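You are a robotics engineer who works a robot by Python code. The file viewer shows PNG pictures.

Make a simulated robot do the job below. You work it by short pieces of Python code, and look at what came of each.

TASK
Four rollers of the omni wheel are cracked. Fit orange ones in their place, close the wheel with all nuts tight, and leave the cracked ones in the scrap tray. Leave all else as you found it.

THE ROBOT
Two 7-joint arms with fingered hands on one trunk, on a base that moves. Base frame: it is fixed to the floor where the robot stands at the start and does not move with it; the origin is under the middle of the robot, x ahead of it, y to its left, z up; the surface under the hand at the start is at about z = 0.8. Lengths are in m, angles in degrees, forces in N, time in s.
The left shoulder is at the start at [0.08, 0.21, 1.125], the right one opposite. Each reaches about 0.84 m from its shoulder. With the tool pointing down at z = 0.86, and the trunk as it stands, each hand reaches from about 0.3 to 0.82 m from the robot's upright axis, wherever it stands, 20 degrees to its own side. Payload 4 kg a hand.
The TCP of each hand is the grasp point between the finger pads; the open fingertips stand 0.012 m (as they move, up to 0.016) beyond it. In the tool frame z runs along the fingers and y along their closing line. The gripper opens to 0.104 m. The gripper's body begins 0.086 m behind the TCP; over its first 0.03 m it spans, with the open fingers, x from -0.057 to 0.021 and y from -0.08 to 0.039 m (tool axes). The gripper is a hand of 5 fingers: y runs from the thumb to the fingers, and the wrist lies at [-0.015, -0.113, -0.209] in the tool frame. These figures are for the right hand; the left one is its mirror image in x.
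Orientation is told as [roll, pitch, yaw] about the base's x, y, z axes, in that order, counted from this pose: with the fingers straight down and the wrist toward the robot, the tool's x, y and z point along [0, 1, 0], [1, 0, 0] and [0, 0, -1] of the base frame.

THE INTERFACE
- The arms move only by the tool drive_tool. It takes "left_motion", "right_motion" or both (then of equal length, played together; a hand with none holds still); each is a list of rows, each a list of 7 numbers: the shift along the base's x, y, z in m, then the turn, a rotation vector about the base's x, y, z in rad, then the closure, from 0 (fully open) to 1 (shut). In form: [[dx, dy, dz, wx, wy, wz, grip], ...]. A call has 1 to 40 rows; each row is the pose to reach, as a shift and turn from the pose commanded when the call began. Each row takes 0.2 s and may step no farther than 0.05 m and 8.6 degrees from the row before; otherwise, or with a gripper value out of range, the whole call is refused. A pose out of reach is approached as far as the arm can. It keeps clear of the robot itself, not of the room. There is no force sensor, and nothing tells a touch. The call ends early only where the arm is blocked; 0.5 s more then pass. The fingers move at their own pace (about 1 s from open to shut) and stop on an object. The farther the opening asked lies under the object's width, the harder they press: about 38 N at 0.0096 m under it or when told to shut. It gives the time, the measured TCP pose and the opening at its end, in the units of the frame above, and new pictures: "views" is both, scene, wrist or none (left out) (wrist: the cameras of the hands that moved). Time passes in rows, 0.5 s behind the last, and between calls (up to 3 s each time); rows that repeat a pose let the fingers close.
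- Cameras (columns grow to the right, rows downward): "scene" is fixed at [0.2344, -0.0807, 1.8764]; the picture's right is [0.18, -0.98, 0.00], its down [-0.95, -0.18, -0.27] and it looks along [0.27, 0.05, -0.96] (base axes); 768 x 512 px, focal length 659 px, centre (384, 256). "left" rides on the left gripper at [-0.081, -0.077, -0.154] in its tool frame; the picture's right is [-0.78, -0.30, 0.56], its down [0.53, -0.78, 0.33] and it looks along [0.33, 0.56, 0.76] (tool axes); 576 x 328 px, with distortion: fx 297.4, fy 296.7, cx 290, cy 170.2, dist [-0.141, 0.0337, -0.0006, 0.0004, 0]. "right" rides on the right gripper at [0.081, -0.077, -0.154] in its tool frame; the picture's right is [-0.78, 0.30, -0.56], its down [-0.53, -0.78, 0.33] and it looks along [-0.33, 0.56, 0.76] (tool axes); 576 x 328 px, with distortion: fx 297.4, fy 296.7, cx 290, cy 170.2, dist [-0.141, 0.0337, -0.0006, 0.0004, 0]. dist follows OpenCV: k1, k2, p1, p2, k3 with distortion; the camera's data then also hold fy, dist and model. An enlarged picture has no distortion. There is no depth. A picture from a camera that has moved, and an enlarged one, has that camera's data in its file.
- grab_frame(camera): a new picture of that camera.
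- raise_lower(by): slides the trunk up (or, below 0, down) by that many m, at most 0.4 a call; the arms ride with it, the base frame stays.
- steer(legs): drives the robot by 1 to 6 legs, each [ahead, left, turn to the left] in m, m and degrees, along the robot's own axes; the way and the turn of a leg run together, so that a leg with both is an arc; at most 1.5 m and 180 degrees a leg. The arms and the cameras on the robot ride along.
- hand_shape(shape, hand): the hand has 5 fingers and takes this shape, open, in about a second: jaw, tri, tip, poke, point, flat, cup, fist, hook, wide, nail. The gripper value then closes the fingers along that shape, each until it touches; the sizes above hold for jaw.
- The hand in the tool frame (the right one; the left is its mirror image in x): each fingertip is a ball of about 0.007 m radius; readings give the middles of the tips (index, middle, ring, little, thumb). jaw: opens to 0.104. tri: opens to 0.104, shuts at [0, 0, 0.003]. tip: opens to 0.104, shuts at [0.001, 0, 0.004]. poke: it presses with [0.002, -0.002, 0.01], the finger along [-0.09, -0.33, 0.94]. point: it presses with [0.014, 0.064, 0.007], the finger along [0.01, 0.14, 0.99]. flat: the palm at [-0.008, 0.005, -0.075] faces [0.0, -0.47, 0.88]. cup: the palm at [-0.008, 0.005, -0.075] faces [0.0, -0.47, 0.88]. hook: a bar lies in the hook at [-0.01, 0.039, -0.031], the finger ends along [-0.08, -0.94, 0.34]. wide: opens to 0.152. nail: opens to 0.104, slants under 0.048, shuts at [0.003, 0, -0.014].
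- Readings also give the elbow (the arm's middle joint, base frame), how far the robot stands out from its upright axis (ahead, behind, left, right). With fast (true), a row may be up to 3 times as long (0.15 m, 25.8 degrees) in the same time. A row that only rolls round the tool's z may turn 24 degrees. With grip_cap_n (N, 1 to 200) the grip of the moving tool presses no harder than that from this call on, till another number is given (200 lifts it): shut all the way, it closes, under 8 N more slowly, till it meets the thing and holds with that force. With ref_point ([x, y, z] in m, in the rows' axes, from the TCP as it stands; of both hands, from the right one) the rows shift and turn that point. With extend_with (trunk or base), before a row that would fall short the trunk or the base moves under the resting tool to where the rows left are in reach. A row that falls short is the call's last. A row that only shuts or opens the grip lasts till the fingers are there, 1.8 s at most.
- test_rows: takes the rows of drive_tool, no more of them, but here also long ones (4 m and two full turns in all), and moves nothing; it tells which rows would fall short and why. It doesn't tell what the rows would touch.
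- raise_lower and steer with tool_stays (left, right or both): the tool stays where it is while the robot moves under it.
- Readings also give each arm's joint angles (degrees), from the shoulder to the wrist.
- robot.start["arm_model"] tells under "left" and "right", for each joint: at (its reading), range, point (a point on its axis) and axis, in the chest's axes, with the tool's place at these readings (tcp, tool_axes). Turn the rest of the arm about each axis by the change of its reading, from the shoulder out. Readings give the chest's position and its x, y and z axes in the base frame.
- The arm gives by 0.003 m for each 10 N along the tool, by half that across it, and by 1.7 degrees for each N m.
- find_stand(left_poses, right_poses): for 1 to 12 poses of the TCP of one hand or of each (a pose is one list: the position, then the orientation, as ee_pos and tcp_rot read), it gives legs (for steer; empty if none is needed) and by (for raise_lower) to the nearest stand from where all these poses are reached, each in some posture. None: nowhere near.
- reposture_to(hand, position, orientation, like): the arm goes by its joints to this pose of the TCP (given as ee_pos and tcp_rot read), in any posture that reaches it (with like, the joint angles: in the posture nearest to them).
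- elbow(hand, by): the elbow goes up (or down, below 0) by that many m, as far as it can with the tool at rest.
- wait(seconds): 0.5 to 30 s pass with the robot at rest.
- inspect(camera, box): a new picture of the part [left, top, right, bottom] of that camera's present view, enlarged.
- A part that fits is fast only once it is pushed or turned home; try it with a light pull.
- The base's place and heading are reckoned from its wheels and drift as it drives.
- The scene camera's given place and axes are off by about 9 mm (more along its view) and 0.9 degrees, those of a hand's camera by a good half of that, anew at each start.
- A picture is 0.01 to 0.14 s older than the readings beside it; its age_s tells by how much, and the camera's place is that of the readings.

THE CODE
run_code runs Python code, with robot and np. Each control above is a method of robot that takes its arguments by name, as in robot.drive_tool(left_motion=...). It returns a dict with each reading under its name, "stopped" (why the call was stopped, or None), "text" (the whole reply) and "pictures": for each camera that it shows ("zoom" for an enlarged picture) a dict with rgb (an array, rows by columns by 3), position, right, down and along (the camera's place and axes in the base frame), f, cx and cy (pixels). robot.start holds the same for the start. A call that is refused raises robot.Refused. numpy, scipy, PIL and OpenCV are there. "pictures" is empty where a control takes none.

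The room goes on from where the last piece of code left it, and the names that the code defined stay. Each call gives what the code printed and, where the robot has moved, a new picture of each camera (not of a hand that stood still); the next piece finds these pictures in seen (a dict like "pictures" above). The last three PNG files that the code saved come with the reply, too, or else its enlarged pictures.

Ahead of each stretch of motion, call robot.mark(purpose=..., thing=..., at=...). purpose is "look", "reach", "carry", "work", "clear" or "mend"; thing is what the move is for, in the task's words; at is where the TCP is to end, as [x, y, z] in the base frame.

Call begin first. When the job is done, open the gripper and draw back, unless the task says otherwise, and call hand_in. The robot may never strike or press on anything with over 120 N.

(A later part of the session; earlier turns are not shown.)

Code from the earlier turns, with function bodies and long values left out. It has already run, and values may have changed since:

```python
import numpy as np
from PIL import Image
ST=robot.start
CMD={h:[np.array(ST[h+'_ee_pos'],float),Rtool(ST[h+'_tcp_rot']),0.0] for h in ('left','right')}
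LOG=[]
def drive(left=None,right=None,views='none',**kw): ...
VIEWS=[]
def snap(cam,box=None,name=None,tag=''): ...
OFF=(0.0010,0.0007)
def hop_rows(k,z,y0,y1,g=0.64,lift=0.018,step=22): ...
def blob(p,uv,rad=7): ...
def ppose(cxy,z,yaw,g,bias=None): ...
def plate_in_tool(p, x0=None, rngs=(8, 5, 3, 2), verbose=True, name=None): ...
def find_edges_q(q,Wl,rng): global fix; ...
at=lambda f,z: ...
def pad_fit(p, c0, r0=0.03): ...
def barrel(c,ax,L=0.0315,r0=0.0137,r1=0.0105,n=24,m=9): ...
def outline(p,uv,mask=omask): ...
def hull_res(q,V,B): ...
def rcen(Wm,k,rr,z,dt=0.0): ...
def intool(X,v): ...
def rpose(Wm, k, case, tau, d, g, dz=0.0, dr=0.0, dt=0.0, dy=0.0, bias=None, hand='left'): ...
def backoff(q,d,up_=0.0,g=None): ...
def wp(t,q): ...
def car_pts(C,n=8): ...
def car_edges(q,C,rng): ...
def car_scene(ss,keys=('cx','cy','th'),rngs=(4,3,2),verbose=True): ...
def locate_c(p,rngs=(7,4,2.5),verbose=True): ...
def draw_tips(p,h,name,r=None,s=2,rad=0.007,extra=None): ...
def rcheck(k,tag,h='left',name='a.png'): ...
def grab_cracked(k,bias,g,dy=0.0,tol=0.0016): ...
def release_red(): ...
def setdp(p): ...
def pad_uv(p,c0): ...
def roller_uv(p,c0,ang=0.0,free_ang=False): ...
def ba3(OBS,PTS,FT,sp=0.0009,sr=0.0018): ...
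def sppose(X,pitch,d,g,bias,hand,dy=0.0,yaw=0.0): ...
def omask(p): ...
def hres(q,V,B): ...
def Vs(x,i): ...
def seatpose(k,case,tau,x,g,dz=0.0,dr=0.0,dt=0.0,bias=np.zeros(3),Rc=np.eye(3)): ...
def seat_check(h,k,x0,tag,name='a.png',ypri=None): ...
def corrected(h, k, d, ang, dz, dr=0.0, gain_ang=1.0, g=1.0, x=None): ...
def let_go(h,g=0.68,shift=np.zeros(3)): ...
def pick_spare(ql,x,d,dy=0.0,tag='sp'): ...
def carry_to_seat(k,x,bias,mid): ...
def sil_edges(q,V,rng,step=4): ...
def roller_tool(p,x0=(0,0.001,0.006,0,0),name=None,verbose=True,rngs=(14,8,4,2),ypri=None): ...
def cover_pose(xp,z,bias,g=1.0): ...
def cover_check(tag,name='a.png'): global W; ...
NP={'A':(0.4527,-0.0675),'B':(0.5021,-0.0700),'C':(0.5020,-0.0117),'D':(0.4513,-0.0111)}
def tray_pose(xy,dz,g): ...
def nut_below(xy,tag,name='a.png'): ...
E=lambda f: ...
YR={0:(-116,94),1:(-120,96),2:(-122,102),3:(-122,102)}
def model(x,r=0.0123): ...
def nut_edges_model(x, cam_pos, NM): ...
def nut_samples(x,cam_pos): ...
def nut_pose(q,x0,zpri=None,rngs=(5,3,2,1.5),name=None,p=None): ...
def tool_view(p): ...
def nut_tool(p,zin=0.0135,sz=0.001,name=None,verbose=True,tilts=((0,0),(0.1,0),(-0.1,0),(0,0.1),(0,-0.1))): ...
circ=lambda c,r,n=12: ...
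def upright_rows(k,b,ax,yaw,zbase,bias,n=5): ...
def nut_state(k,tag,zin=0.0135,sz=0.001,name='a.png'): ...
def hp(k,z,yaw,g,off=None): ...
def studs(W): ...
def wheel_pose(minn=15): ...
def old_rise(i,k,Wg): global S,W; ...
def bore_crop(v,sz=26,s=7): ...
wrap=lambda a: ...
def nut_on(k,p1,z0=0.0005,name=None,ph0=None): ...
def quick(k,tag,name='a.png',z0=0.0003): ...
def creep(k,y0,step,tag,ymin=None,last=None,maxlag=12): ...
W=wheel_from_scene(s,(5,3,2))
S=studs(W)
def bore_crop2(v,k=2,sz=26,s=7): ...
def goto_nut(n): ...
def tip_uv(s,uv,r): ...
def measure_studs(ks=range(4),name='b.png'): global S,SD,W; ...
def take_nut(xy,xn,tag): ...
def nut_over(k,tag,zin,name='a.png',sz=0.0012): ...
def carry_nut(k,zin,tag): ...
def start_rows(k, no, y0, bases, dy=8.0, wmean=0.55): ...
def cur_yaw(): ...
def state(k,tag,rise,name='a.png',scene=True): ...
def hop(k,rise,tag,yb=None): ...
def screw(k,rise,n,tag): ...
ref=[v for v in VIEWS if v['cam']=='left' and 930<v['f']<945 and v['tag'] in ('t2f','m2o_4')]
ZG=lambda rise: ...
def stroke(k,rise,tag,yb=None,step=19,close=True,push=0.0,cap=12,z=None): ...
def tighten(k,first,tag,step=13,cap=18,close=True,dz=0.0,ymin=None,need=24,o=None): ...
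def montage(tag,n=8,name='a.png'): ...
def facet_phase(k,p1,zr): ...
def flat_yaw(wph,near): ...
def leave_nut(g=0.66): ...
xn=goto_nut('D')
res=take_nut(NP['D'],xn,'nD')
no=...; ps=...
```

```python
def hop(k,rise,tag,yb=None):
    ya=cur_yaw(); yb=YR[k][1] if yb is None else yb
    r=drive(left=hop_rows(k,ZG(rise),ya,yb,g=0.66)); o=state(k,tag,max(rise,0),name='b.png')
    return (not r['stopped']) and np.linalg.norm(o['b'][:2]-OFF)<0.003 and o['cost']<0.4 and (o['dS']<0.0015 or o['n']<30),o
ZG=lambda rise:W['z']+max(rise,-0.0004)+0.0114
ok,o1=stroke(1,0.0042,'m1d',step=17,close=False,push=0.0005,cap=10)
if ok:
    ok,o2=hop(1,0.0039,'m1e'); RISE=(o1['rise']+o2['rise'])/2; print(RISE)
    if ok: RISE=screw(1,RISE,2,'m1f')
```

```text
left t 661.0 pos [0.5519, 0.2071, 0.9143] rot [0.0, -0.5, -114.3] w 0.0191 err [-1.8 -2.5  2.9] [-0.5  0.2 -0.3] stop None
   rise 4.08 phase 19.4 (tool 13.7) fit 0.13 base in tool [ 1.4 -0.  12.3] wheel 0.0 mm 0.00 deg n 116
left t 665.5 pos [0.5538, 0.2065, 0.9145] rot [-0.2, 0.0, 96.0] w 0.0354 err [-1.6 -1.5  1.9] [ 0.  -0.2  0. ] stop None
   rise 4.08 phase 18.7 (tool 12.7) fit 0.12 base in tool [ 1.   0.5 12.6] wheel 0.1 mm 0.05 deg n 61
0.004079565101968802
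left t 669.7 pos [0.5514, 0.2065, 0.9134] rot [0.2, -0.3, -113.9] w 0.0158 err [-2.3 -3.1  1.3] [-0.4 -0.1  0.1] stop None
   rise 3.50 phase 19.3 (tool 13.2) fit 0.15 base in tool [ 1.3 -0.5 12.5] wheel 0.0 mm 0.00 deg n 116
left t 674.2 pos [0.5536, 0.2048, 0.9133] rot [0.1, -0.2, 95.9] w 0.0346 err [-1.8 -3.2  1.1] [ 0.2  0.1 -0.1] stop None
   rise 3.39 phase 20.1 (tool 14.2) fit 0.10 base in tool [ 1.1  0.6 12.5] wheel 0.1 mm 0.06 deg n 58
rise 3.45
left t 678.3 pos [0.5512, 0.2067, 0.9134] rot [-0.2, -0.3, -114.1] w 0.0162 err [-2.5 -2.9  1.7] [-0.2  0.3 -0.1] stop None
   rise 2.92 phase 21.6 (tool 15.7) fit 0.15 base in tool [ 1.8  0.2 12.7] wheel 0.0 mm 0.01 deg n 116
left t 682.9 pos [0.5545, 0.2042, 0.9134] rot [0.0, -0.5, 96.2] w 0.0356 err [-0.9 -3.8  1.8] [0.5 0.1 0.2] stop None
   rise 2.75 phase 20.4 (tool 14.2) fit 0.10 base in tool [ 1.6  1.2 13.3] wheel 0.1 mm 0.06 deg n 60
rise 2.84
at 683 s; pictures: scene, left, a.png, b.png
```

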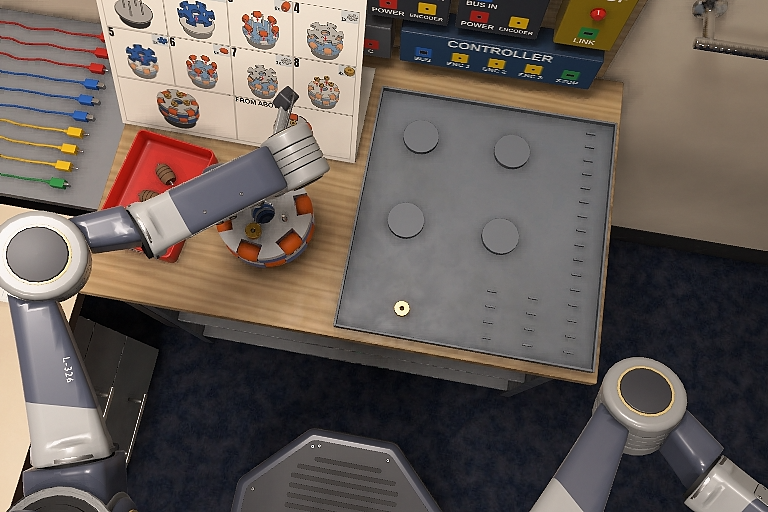

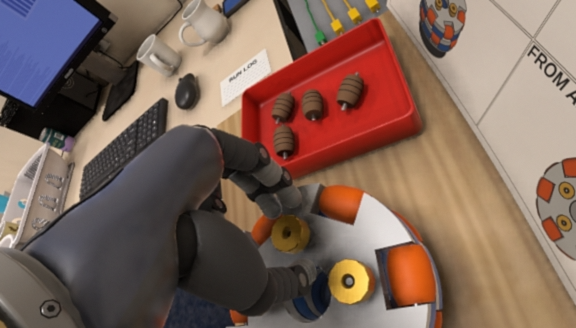

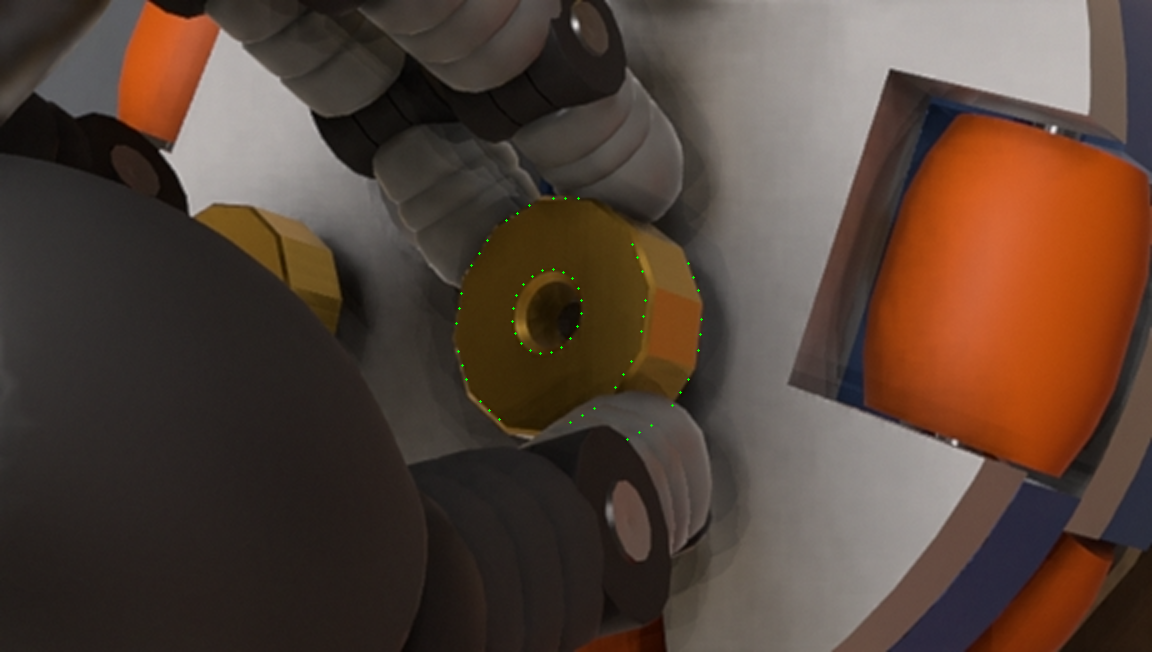

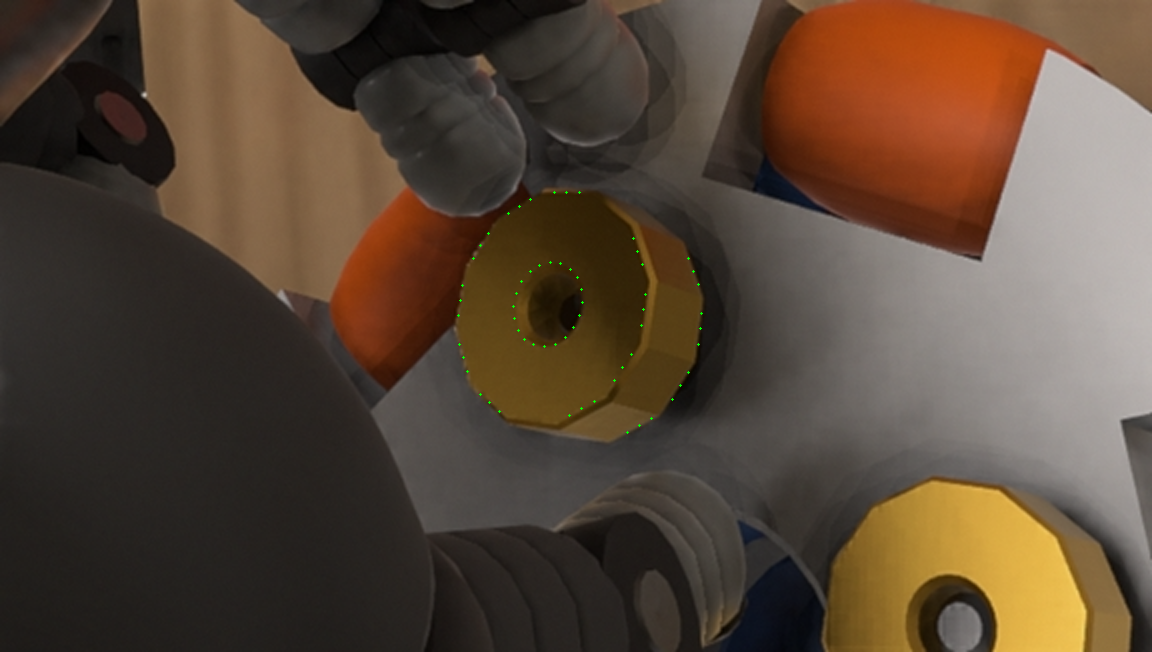

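```python
ZG=lambda rise:W['z']+max(rise,0.0)+0.0108
RISE=screw(1,RISE,4,'m1g')
sel=[v for v in VIEWS if v['cam']=='left' and 930<v['f']<945 and v['tag'] in ('m1g','m1go')]
Image.fromarray(np.hstack([bore_crop(v) for v in [VIEWS[101],ref[1]]+sel[-2:]])).save('c.png')
```

```text
left t 686.8 pos [0.5507, 0.2078, 0.9116] rot [0.0, -0.5, -113.9] w 0.0177 err [-3.  -1.8  0.5] [-0.5  0.2  0.1] stop None
   rise 2.43 phase 23.6 (tool 17.5) fit 0.09 base in tool [ 1.6  0.6 12.8] wheel 0.0 mm 0.01 deg n 116
left t 691.3 pos [0.5532, 0.2062, 0.9119] rot [0.0, -0.4, 95.7] w 0.034 err [-2.2 -1.8  1.4] [ 0.4  0.  -0.3] stop None
   rise 2.31 phase 23.9 (tool 18.2) fit 0.09 base in tool [ 0.6 -0.5 12.5] wheel 0.1 mm 0.06 deg n 60
rise 2.37
left t 695.1 pos [0.5526, 0.2077, 0.9111] rot [-0.1, -0.4, -114.1] w 0.0171 err [-1.1 -1.9  1.2] [-0.3  0.3 -0.1] stop None
   rise 1.79 phase 26.4 (tool 20.5) fit 0.12 base in tool [ 1.  -0.1 12.5] wheel 0.0 mm 0.01 deg n 116
left t 699.6 pos [0.5541, 0.2055, 0.9118] rot [-0.1, -0.3, 96.0] w 0.0341 err [-1.3 -2.5  1.9] [ 0.3 -0.1 -0. ] stop None
   rise 1.64 phase 26.3 (tool 20.3) fit 0.10 base in tool [ 1.3  0.9 12.9] wheel 0.1 mm 0.06 deg n 59
rise 1.72
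left t 703.7 pos [0.5524, 0.2066, 0.9118] rot [-0.2, -0.2, -114.1] w 0.0178 err [-1.3 -3.   2.5] [-0.1  0.3 -0.1] stop None
   rise 1.23 phase 25.6 (tool 19.7) fit 0.09 base in tool [ 1.7  0.3 12.9] wheel 0.1 mm 0.01 deg n 116
left t 708.3 pos [0.5538, 0.2048, 0.9102] rot [0.0, -0.4, 96.0] w 0.0355 err [-1.6 -3.2  0.9] [0.4 0.  0. ] stop None
   rise 1.09 phase 24.6 (tool 18.6) fit 0.14 base in tool [ 0.5  0.5 11.6] wheel 0.1 mm 0.07 deg n 58
rise 1.16
left t 712.6 pos [0.5524, 0.2074, 0.9094] rot [-0.2, -0.2, -114.1] w 0.0157 err [-1.3 -2.2  0.7] [-0.1  0.3 -0.1] stop None
   rise 0.60 phase 22.1 (tool 16.2) fit 0.13 base in tool [ 1.1  0.1 12. ] wheel 0.1 mm 0.01 deg n 115
left t 717.2 pos [0.5536, 0.2054, 0.9095] rot [0.0, 0.0, 96.1] w 0.0335 err [-1.8 -2.6  0.8] [0.  0.  0.1] stop None
   rise 0.58 phase 21.7 (tool 15.6) fit 0.14 base in tool [ 1.1  1.  12.2] wheel 0.1 mm 0.05 deg n 59
rise 0.59
at 717 s; pictures: scene, left, a.png, b.png, c.png
```

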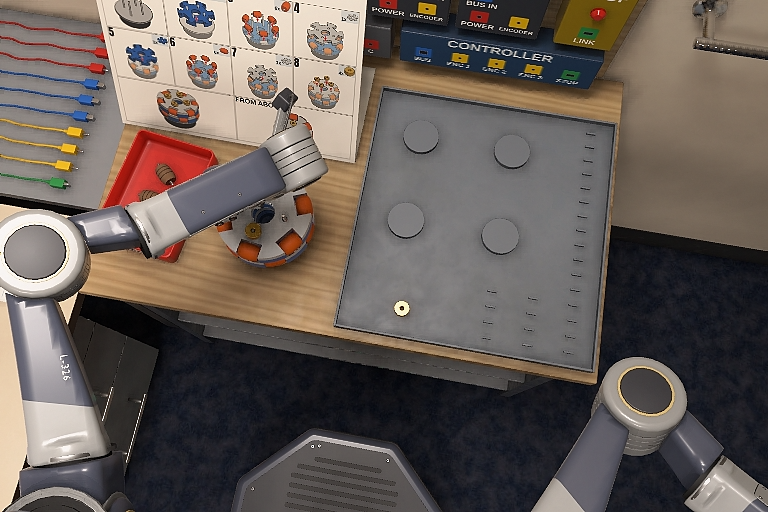

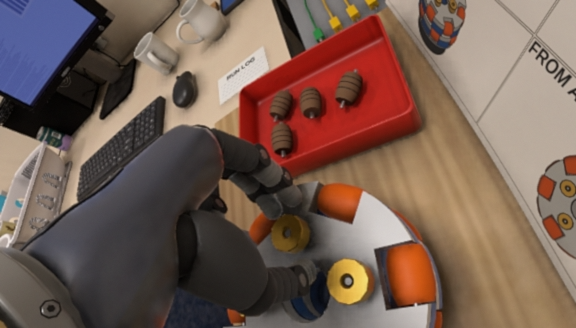

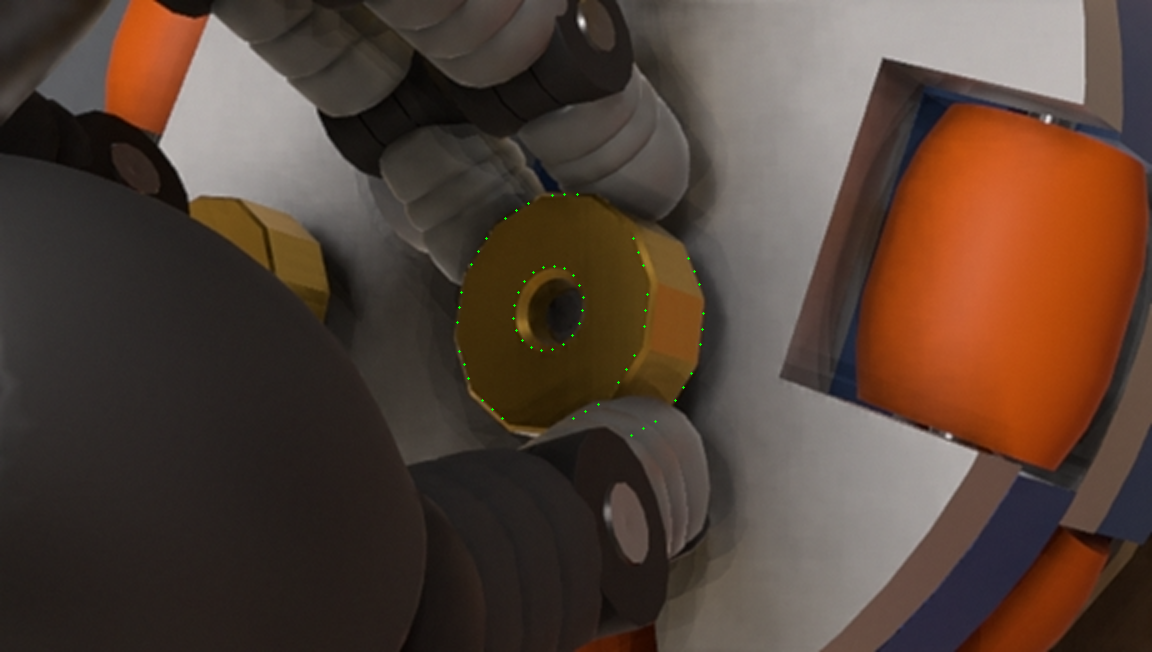

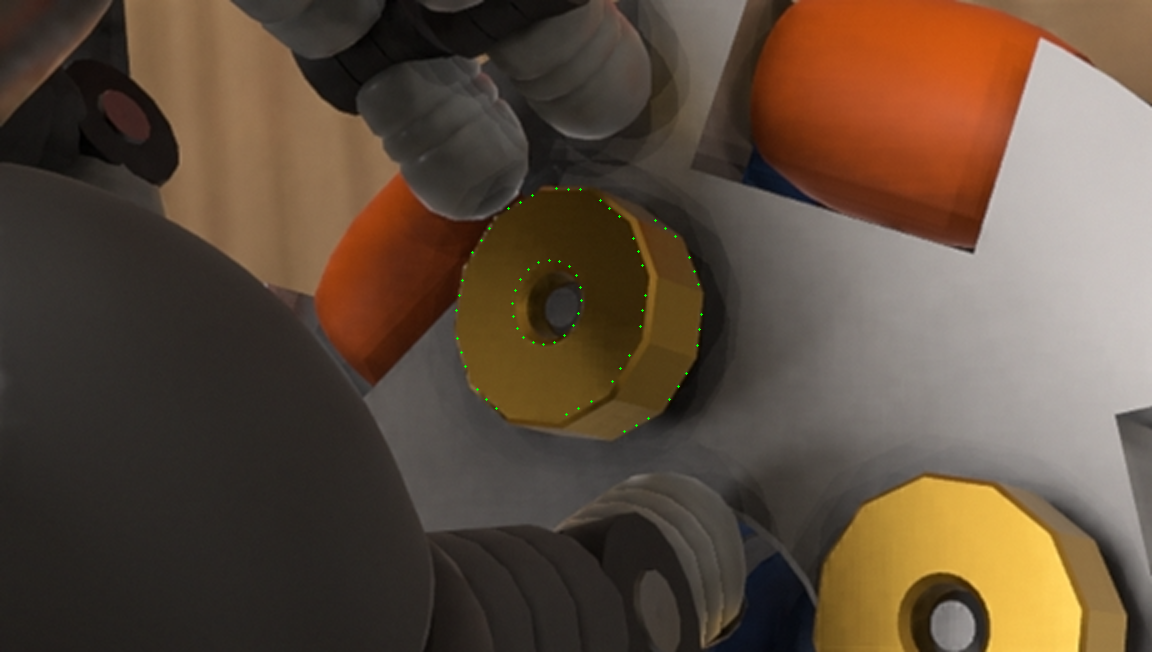

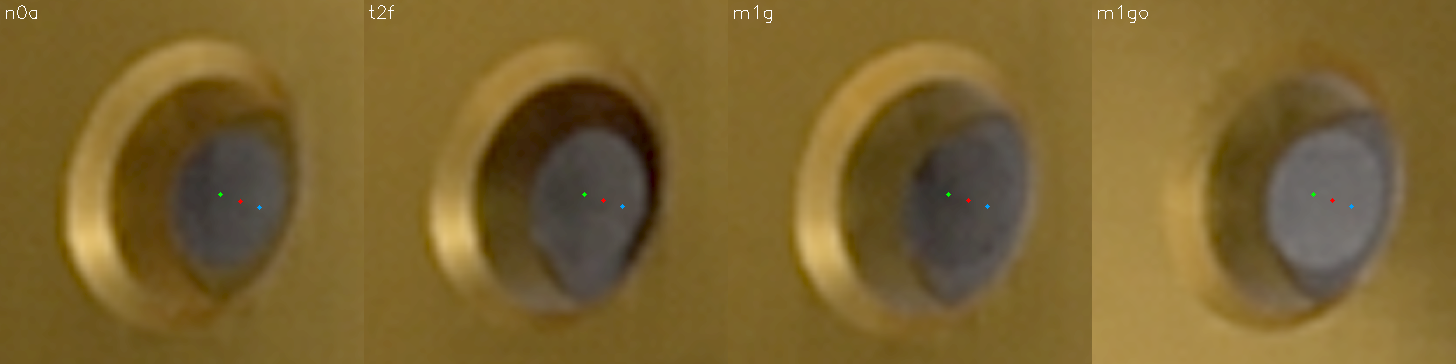

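```python
why,o=tighten(1,110,'t1x',step=12,need=30); print(why); montage('t1x',n=12,name='b.png')
```

```text
left t 720.0 pos [0.5524, 0.2056, 0.9104] rot [0.3, -0.4, -14.4] w 0.0129 err [-1.  -2.2  2. ] [ 0.2 -0.5 -0.4] stop None
   rise 0.26 phase 6.4 (tool 20.8) fit 0.08 base in tool [ 0.7  0.2 12.7] wheel 0.1 mm 0.01 deg n 85
left t 720.8 pos [0.552, 0.2056, 0.9104] rot [0.2, -0.5, -26.2] w 0.0129 err [-1.2 -2.4  2. ] [-0.  -0.5 -0.2] stop None
   rise 0.32 phase 0.3 (tool 26.5) fit 0.19 base in tool [ 0.8  0.3 12.7] wheel 0.1 mm 0.01 deg n 95
     yaw -26 nut advanced 6.1 thumb [ -3.  -15.9   2.8]
left t 721.3 pos [0.5521, 0.2058, 0.9103] rot [0.0, -0.3, -38.0] w 0.0129 err [-1.  -2.4  1.9] [-0.2 -0.2 -0. ] stop None
   rise 0.27 phase 20.1 (tool 28.1) fit 0.14 base in tool [ 0.8  0.2 12.5] wheel 0.1 mm 0.02 deg n 104
     yaw -38 nut advanced 10.2 thumb [ -3.  -15.9   2.8]
left t 722.0 pos [0.5521, 0.2059, 0.9103] rot [-0.1, -0.3, -50.0] w 0.0129 err [-1.  -2.6  1.9] [-0.3 -0.1 -0. ] stop None
   rise 0.35 phase 9.4 (tool 29.4) fit 0.09 base in tool [ 0.9  0.2 12.6] wheel 0.1 mm 0.02 deg n 105
     yaw -50 nut advanced 10.7 thumb [ -3.  -15.9   2.8]
left t 722.6 pos [0.5519, 0.206, 0.9102] rot [0.1, -0.6, -61.8] w 0.0129 err [-1.2 -2.7  1.8] [-0.5 -0.4  0.2] stop None
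   rise 0.35 phase 28.5 (tool 0.3) fit 0.10 base in tool [ 1.   0.1 12.5] wheel 0.1 mm 0.03 deg n 104
     yaw -62 nut advanced 10.9 thumb [ -3.  -15.9   2.8]
left t 723.2 pos [0.5518, 0.207, 0.9095] rot [0.0, -0.3, -73.9] w 0.0134 err [-1.4 -2.   1.1] [-0.3 -0.1  0.1] stop None
   rise 0.30 phase 16.4 (tool 0.3) fit 0.07 base in tool [ 1.2  0.1 12.3] wheel 0.1 mm 0.03 deg n 108
     yaw -74 nut advanced 12.2 thumb [ -3.  -15.9   2.8]
left t 723.8 pos [0.5502, 0.2073, 0.9109] rot [-0.1, -0.3, -85.8] w 0.0133 err [-3.1 -1.9  2.5] [-0.3  0.1  0.2] stop None
   rise 0.28 phase 12.1 (tool 7.9) fit 0.16 base in tool [ 2.9 -0.5 12.2] wheel 0.1 mm 0.02 deg n 110
     yaw -86 nut advanced 4.3 thumb [ -2.3 -16.3   3.3]
left t 724.5 pos [0.5509, 0.2073, 0.9101] rot [-0.2, -0.5, -97.6] w 0.0143 err [-2.5 -2.1  1.7] [-0.5  0.3  0.4] stop None
   rise 0.32 phase 2.0 (tool 9.6) fit 0.14 base in tool [ 2.8 -0.3 12.3] wheel 0.1 mm 0.02 deg n 113
     yaw -98 nut advanced 10.1 thumb [ -1.7 -15.8   3.1]
left t 725.2 pos [0.5512, 0.2076, 0.9101] rot [0.2, -0.3, -109.5] w 0.0142 err [-2.4 -2.   1.7] [-0.3 -0.1  0.5] stop None
   rise 0.40 phase 21.9 (tool 11.4) fit 0.22 base in tool [ 2.4 -0.4 12.3] wheel 0.1 mm 0.02 deg n 115
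     yaw -110 nut advanced 10.0 thumb [ -3.9 -15.9   3.5]
end
at 725 s; pictures: scene, left, a.png, b.png
```

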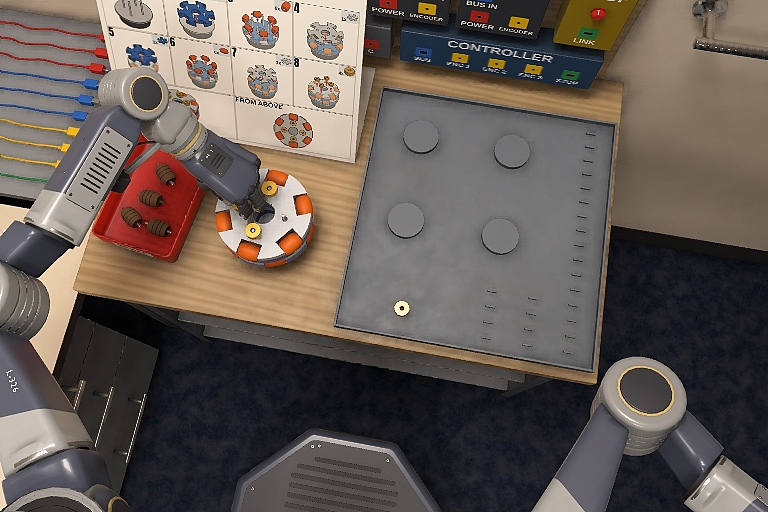

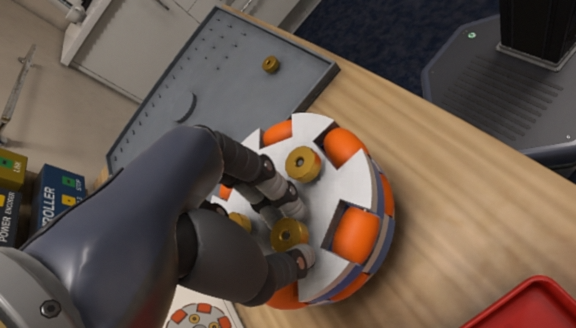

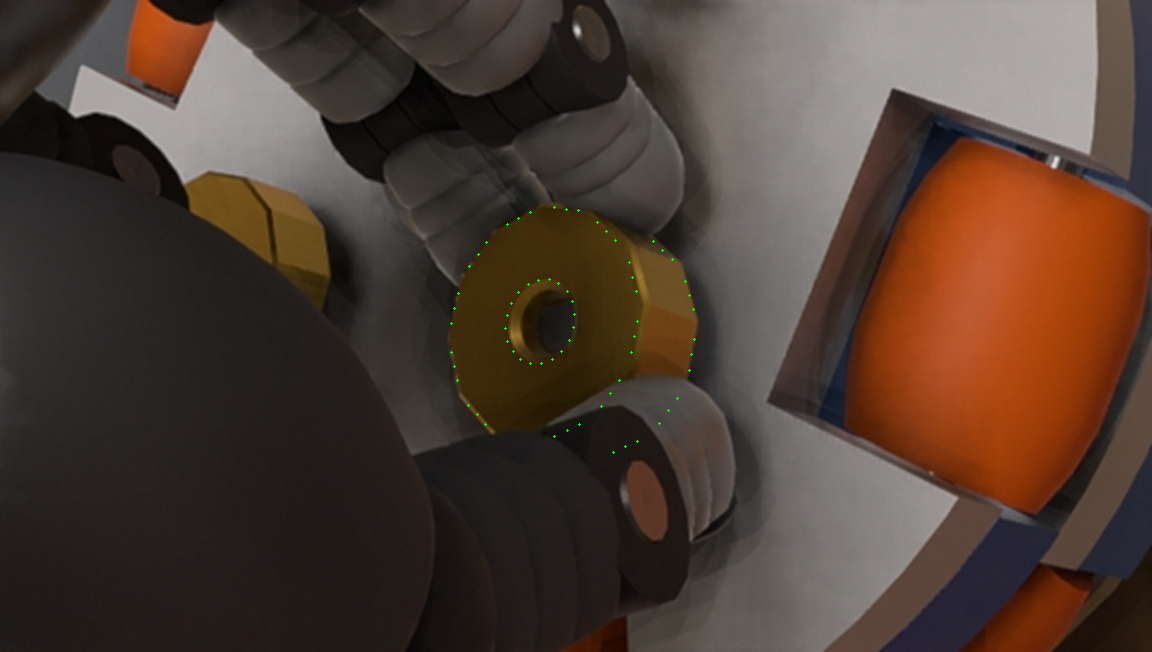

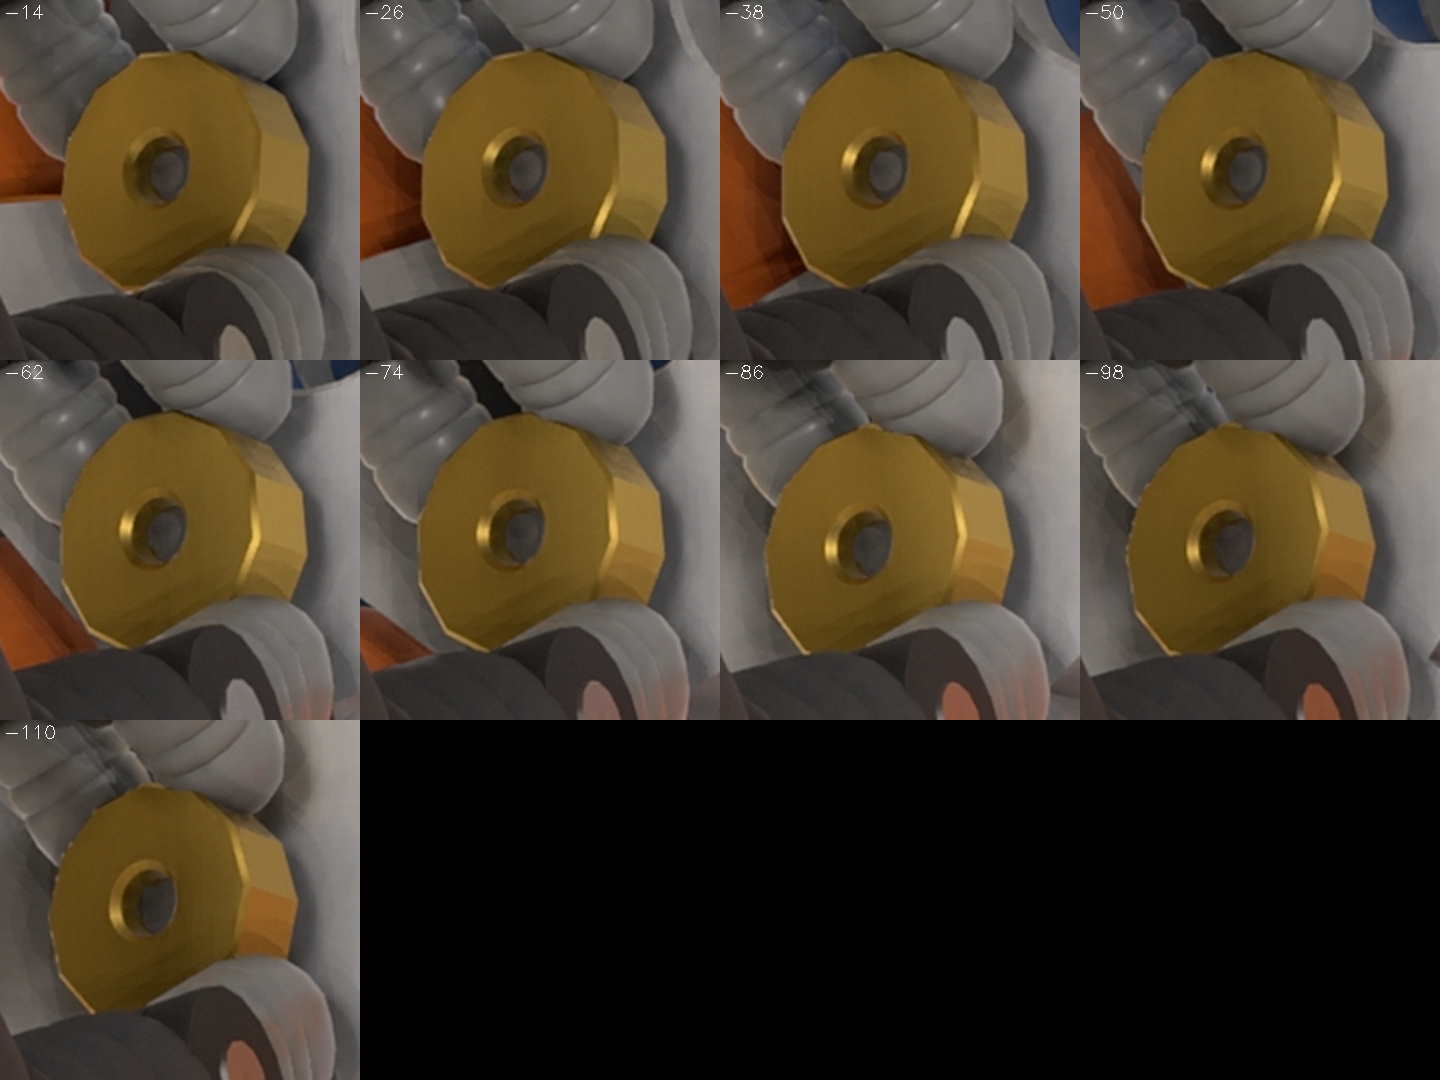

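```python
ya=flat_yaw(o['wph']-3,10); print(ya)
ok,o=hop(1,0.0002,'t1co',yb=ya)
Image.fromarray(np.hstack([bore_crop(v) for v in [VIEWS[101],VIEWS[81],[v for v in VIEWS if v['tag']=='t1x' and v['cam']=='left'][-1],[v for v in VIEWS if v['tag']=='t1co' and v['cam']=='left'][-1]]])).save('c.png')
if ok:
    c=CMD['left']; r=drive(left=[[c[0],c[1],1.0]],grip_cap_n=18); o=state(1,'t1c',0.0)
    why,o=tighten(1,0,'t1c',step=11,o=o,need=40); print(why); montage('t1c',n=12,name='b.png')
print([np.round(np.array(l['left_fingertips'])[[0,1,4],:2]*1000,1).tolist() for l in LOG[-6:]])
```

```text
6.912811954264399
left t 729.4 pos [0.5504, 0.2066, 0.9096] rot [-0.3, 0.0, 6.7] w 0.0358 err [-3.3 -0.9  1.3] [-0.3 -0.  -0.2] stop None
   rise 0.09 phase 22.4 (tool 15.7) fit 0.13 base in tool [ 1.1  1.5 11.8] wheel 0.1 mm 0.00 deg n 89
left t 730.9 pos [0.5504, 0.2067, 0.9093] rot [-0.3, 0.0, 6.6] w 0.0188 err [-3.3 -0.8  1. ] [-0.3 -0.  -0.3] stop None
   rise 0.04 phase 22.4 (tool 15.8) fit 0.07 base in tool [ 1.   1.4 11.6] wheel 0.1 mm 0.00 deg n 89
left t 731.6 pos [0.5522, 0.207, 0.9084] rot [0.0, -0.3, -3.8] w 0.0182 err [-1.3 -0.6  0.1] [-0.  -0.3  0.3] stop None
   rise 0.18 phase 23.1 (tool 26.9) fit 0.12 base in tool [-0.4  1.  11.7] wheel 0.1 mm 0.01 deg n 87
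     yaw -4 nut advanced -0.7 thumb [ -3.6 -15.4   3.3]
left t 732.3 pos [0.5527, 0.2064, 0.9087] rot [0.2, 0.0, -14.6] w 0.0173 err [-0.7 -1.4  0.4] [ 0.2 -0.1  0.5] stop None
   rise 0.21 phase 22.5 (tool 7.1) fit 0.14 base in tool [ 0.5  1.1 11.7] wheel 0.1 mm 0.01 deg n 85
     yaw -15 nut advanced 0.6 thumb [ -4.6 -15.3   1.9]
left t 732.9 pos [0.5524, 0.206, 0.909] rot [-0.3, -0.2, -26.0] w 0.0169 err [-0.8 -2.   0.7] [-0.4 -0.   0.1] stop None
   rise 0.33 phase 22.4 (tool 18.4) fit 0.10 base in tool [ 1.4  0.9 11.9] wheel 0.1 mm 0.01 deg n 95
     yaw -26 nut advanced 0.1 thumb [ -5.2 -14.5   2.3]
left t 733.5 pos [0.5511, 0.2059, 0.9085] rot [-0.2, -0.1, -36.4] w 0.0168 err [-2.1 -2.3  0.2] [-0.2  0.   0.7] stop None
   rise 0.25 phase 14.6 (tool 21.0) fit 0.17 base in tool [ 1.6  1.  11.8] wheel 0.1 mm 0.01 deg n 103
     yaw -37 nut advanced 7.8 thumb [ -5.2 -14.5   2.3]
tight
[[[-8.4, 24.7], [8.6, 24.7], [0.4, -26.4]], [[-8.4, 14.0], [9.1, 16.3], [0.8, -15.8]], [[-9.0, 16.2], [9.1, 14.8], [-3.6, -15.4]], [[-8.9, 15.0], [10.3, 15.9], [-4.6, -15.3]], [[-8.9, 15.0], [10.3, 15.9], [-5.2, -14.5]], [[-8.9, 15.0], [10.3, 15.9], [-5.2, -14.5]]]
at 734 s; pictures: scene, left, c.png, a.png, b.png
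```

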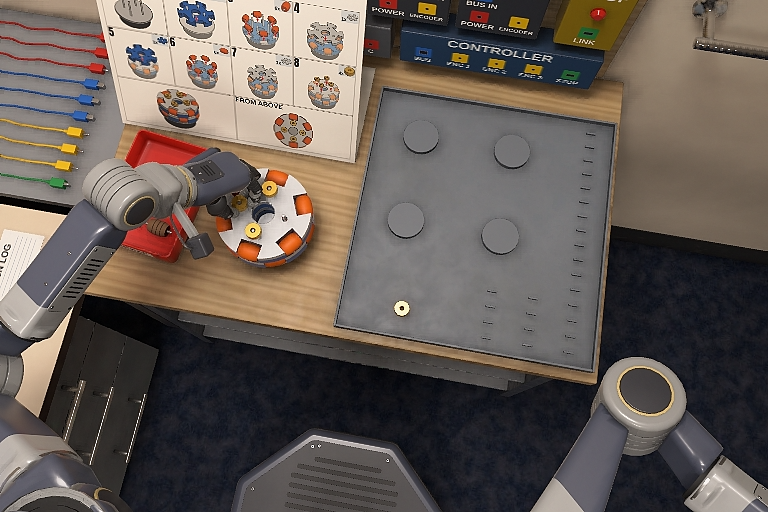

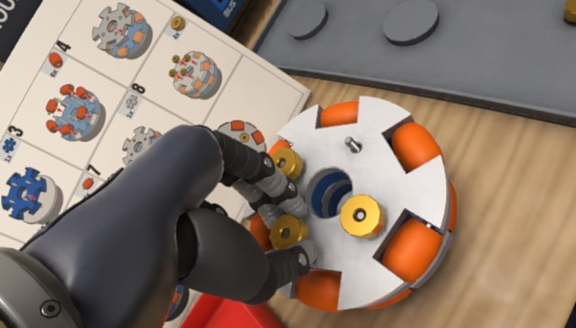

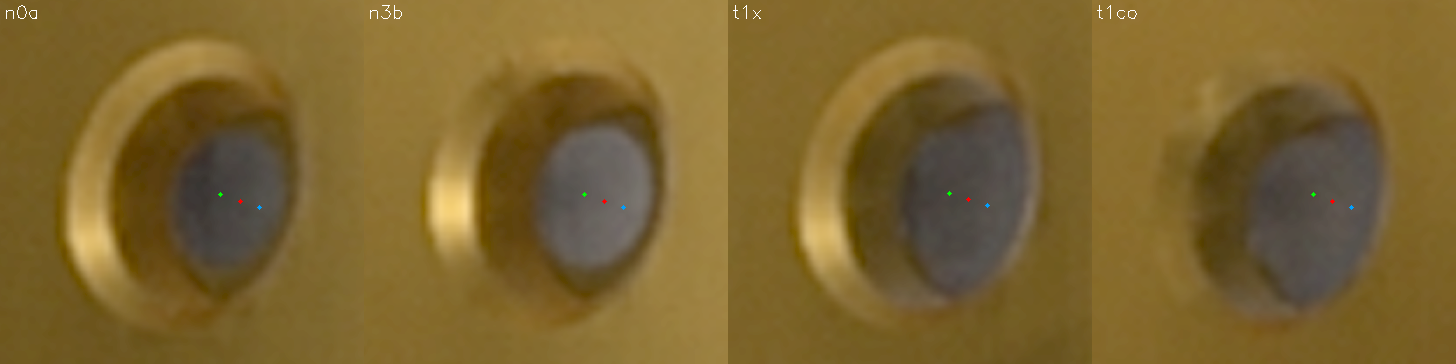

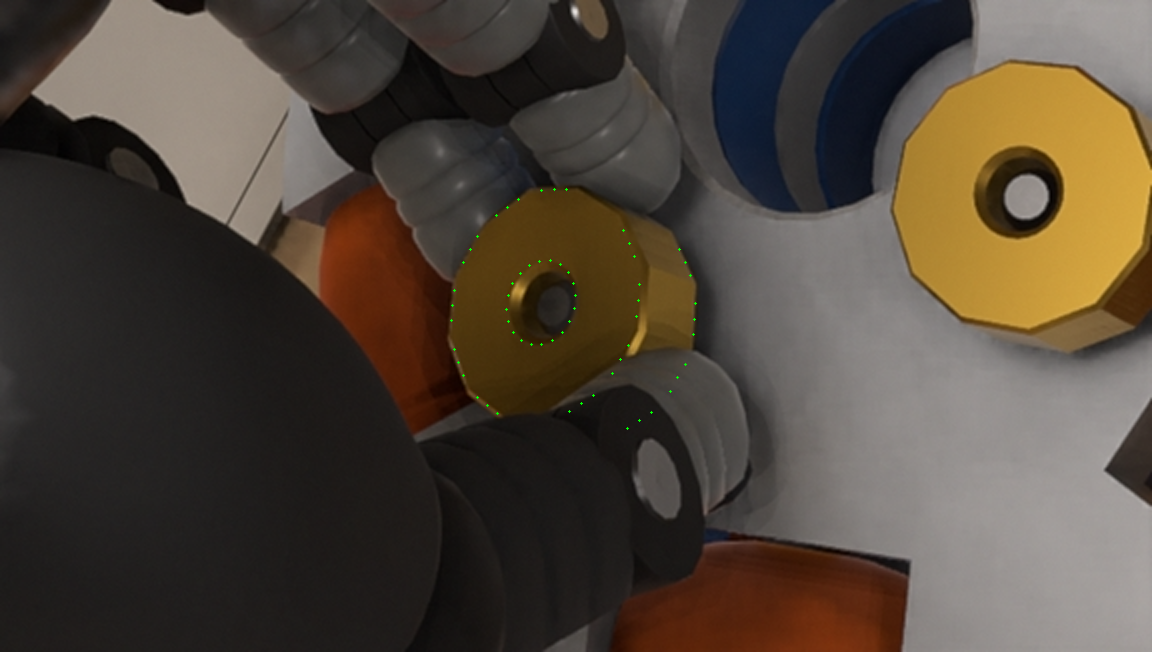

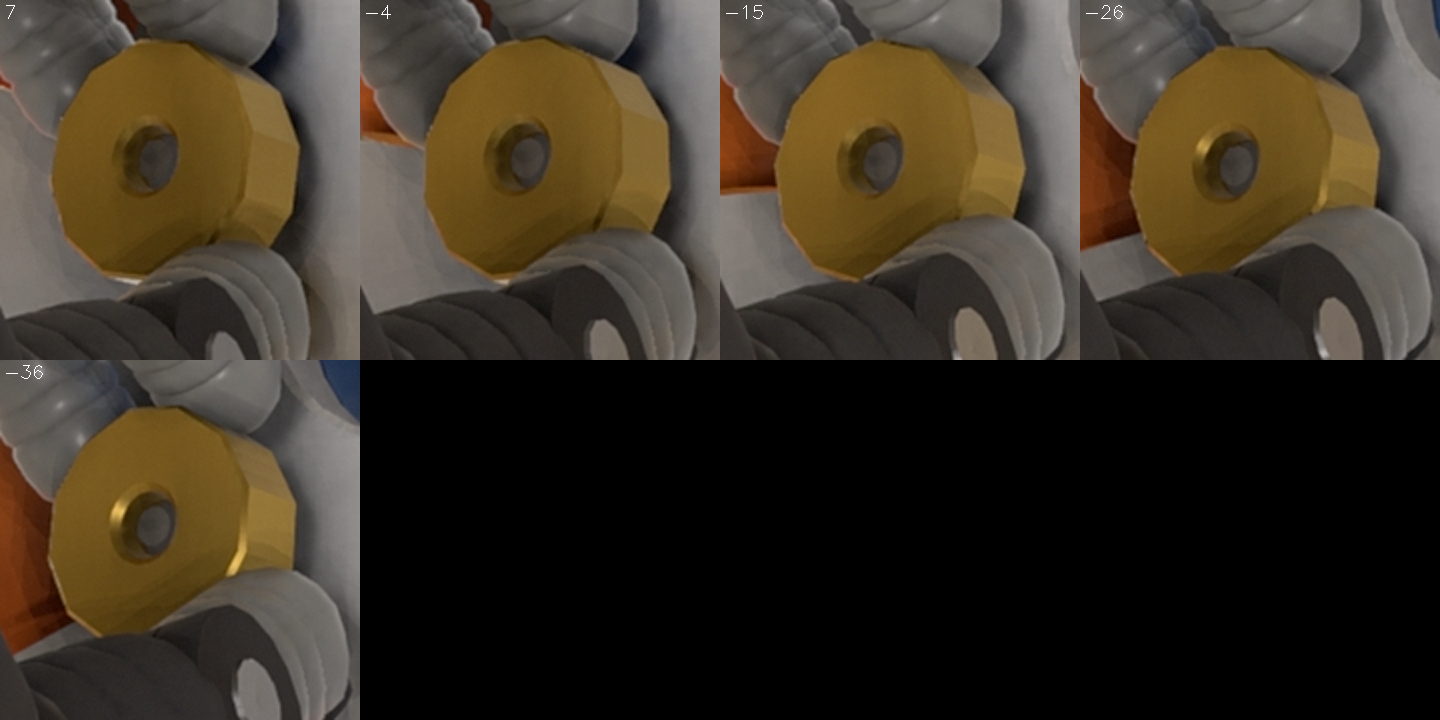

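```python
why,o=tighten(1,0,'t1d',step=11,o=o,need=33); print(why); montage('t1d',n=12,name='b.png')
print([np.round(np.array(l['left_fingertips'])[[0,1,4],:2]*1000,1).tolist() for l in LOG[-6:]])
```

```text
left t 734.2 pos [0.5541, 0.2075, 0.909] rot [-0.1, 0.0, -47.8] w 0.0156 err [ 1.  -0.9  0.7] [-0.1  0.1  0.3] stop None
   rise 0.25 phase 11.6 (tool 29.4) fit 0.11 base in tool [-1.9  0.1 11.8] wheel 0.1 mm 0.01 deg n 105
     yaw -48 nut advanced 3.0 thumb [ 11.7 -10.3   0.3]
left t 734.9 pos [0.5557, 0.2089, 0.9089] rot [0.1, -0.2, -58.9] w 0.0156 err [2.6 0.2 0.6] [-0.1 -0.2  0.2] stop None
   rise 0.24 phase 10.6 (tool 9.5) fit 0.11 base in tool [-3.7  0.6 12.3] wheel 0.1 mm 0.02 deg n 108
     yaw -59 nut advanced 1.0 thumb [  7.6 -12.4   1. ]
left t 735.6 pos [0.5573, 0.2088, 0.9101] rot [0.3, -0.4, -69.6] w 0.0156 err [ 4.2 -0.1  1.8] [-0.3 -0.4  0.5] stop None
   rise -0.47 phase 13.2 (tool 22.8) fit 0.13 base in tool [-5.   0.7 13.4] wheel 1.8 mm 1.02 deg n 111
     yaw -70 nut advanced -2.5 thumb [  4.3 -13.3   2.4]
moved
[[[-8.9, 15.0], [10.3, 15.9], [-4.6, -15.3]], [[-8.9, 15.0], [10.3, 15.9], [-5.2, -14.5]], [[-8.9, 15.0], [10.3, 15.9], [-5.2, -14.5]], [[-8.9, 15.0], [8.1, 12.6], [11.7, -10.3]], [[-9.2, 17.1], [9.0, 11.7], [7.6, -12.4]], [[-9.2, 17.1], [10.3, 10.8], [4.3, -13.3]]]
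at 736 s; pictures: scene, left, a.png, b.png
```

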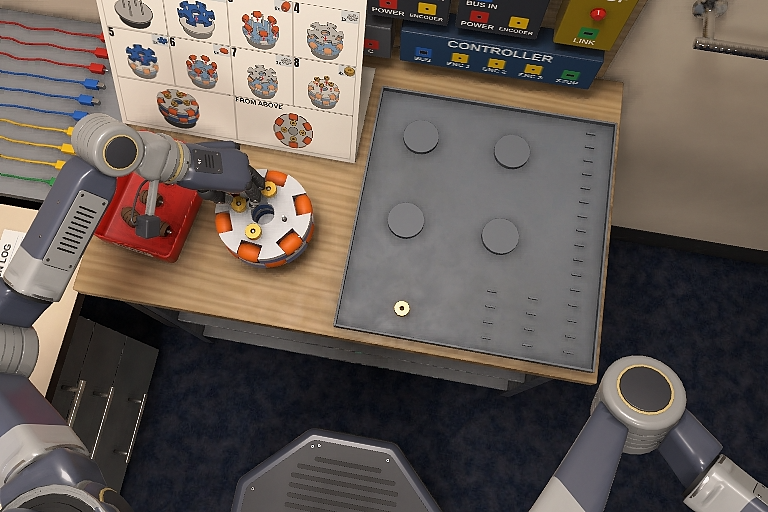

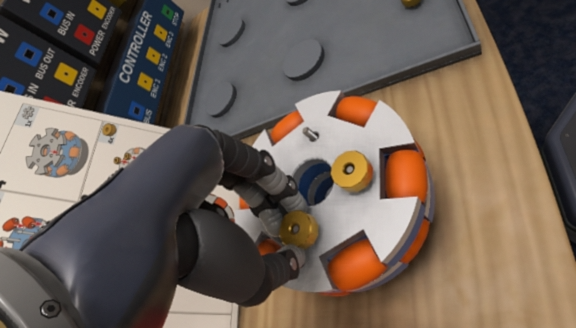

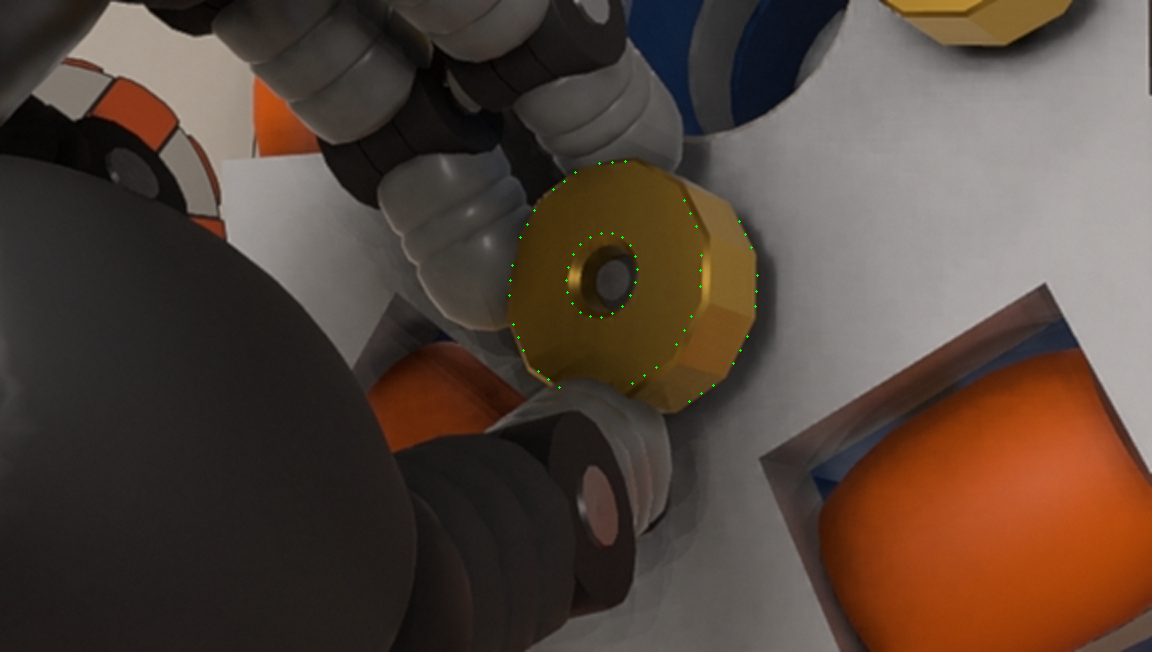

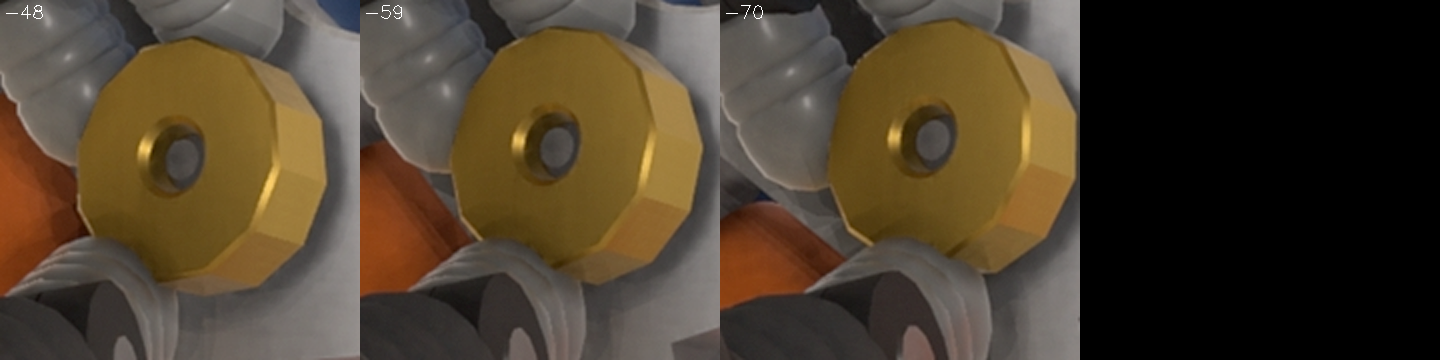

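```python
c=CMD['left']; robot.mark(purpose='clear',thing='nut, tight on its stud',at=[float(v) for v in c[0]+[0,0,0.028]])
r=drive(left=[[c[0]+[0,0,0.001],c[1],0.64],[c[0]+[0,0,0.001],c[1],0.64],[c[0]+[0,0,0.011],c[1],0.64],[c[0]+[0,0,0.028],c[1],0.64]],grip_cap_n=10)
xn=goto_nut('A'); measure_studs()
```

```text
left t 737.0 pos [0.5508, 0.2056, 0.9359] rot [-0.2, -0.2, -70.2] w 0.037 err [-2.3 -3.3 -0.4] [-0.3  0.1 -0.1] stop None
13 every row is in reach
left t 739.9 pos [0.4504, -0.0682, 0.8424] rot [-0.2, 0.3, -45.2] w 0.0372 err [-3.2 -2.7  2.8] [ 0.1  0.4 -0.2] stop None
[19.1, 65.3, -87.5, 97.9, 45.2, -64.5, 35.7]
nut [ 0.4529 -0.0678  0.8067] rise -90.64 phase 0.5 inl 188 251
nut base in tool [ 2.6  0.9 35.6]
wheel n 139 med 0.13 0.5466 0.1706 -5.84
SD [[0.57, 0.68], [0.65, 0.81], [0.66, 0.69], [0.47, 0.54]]
at 740 s; pictures: scene, left, a.png, b.png
```

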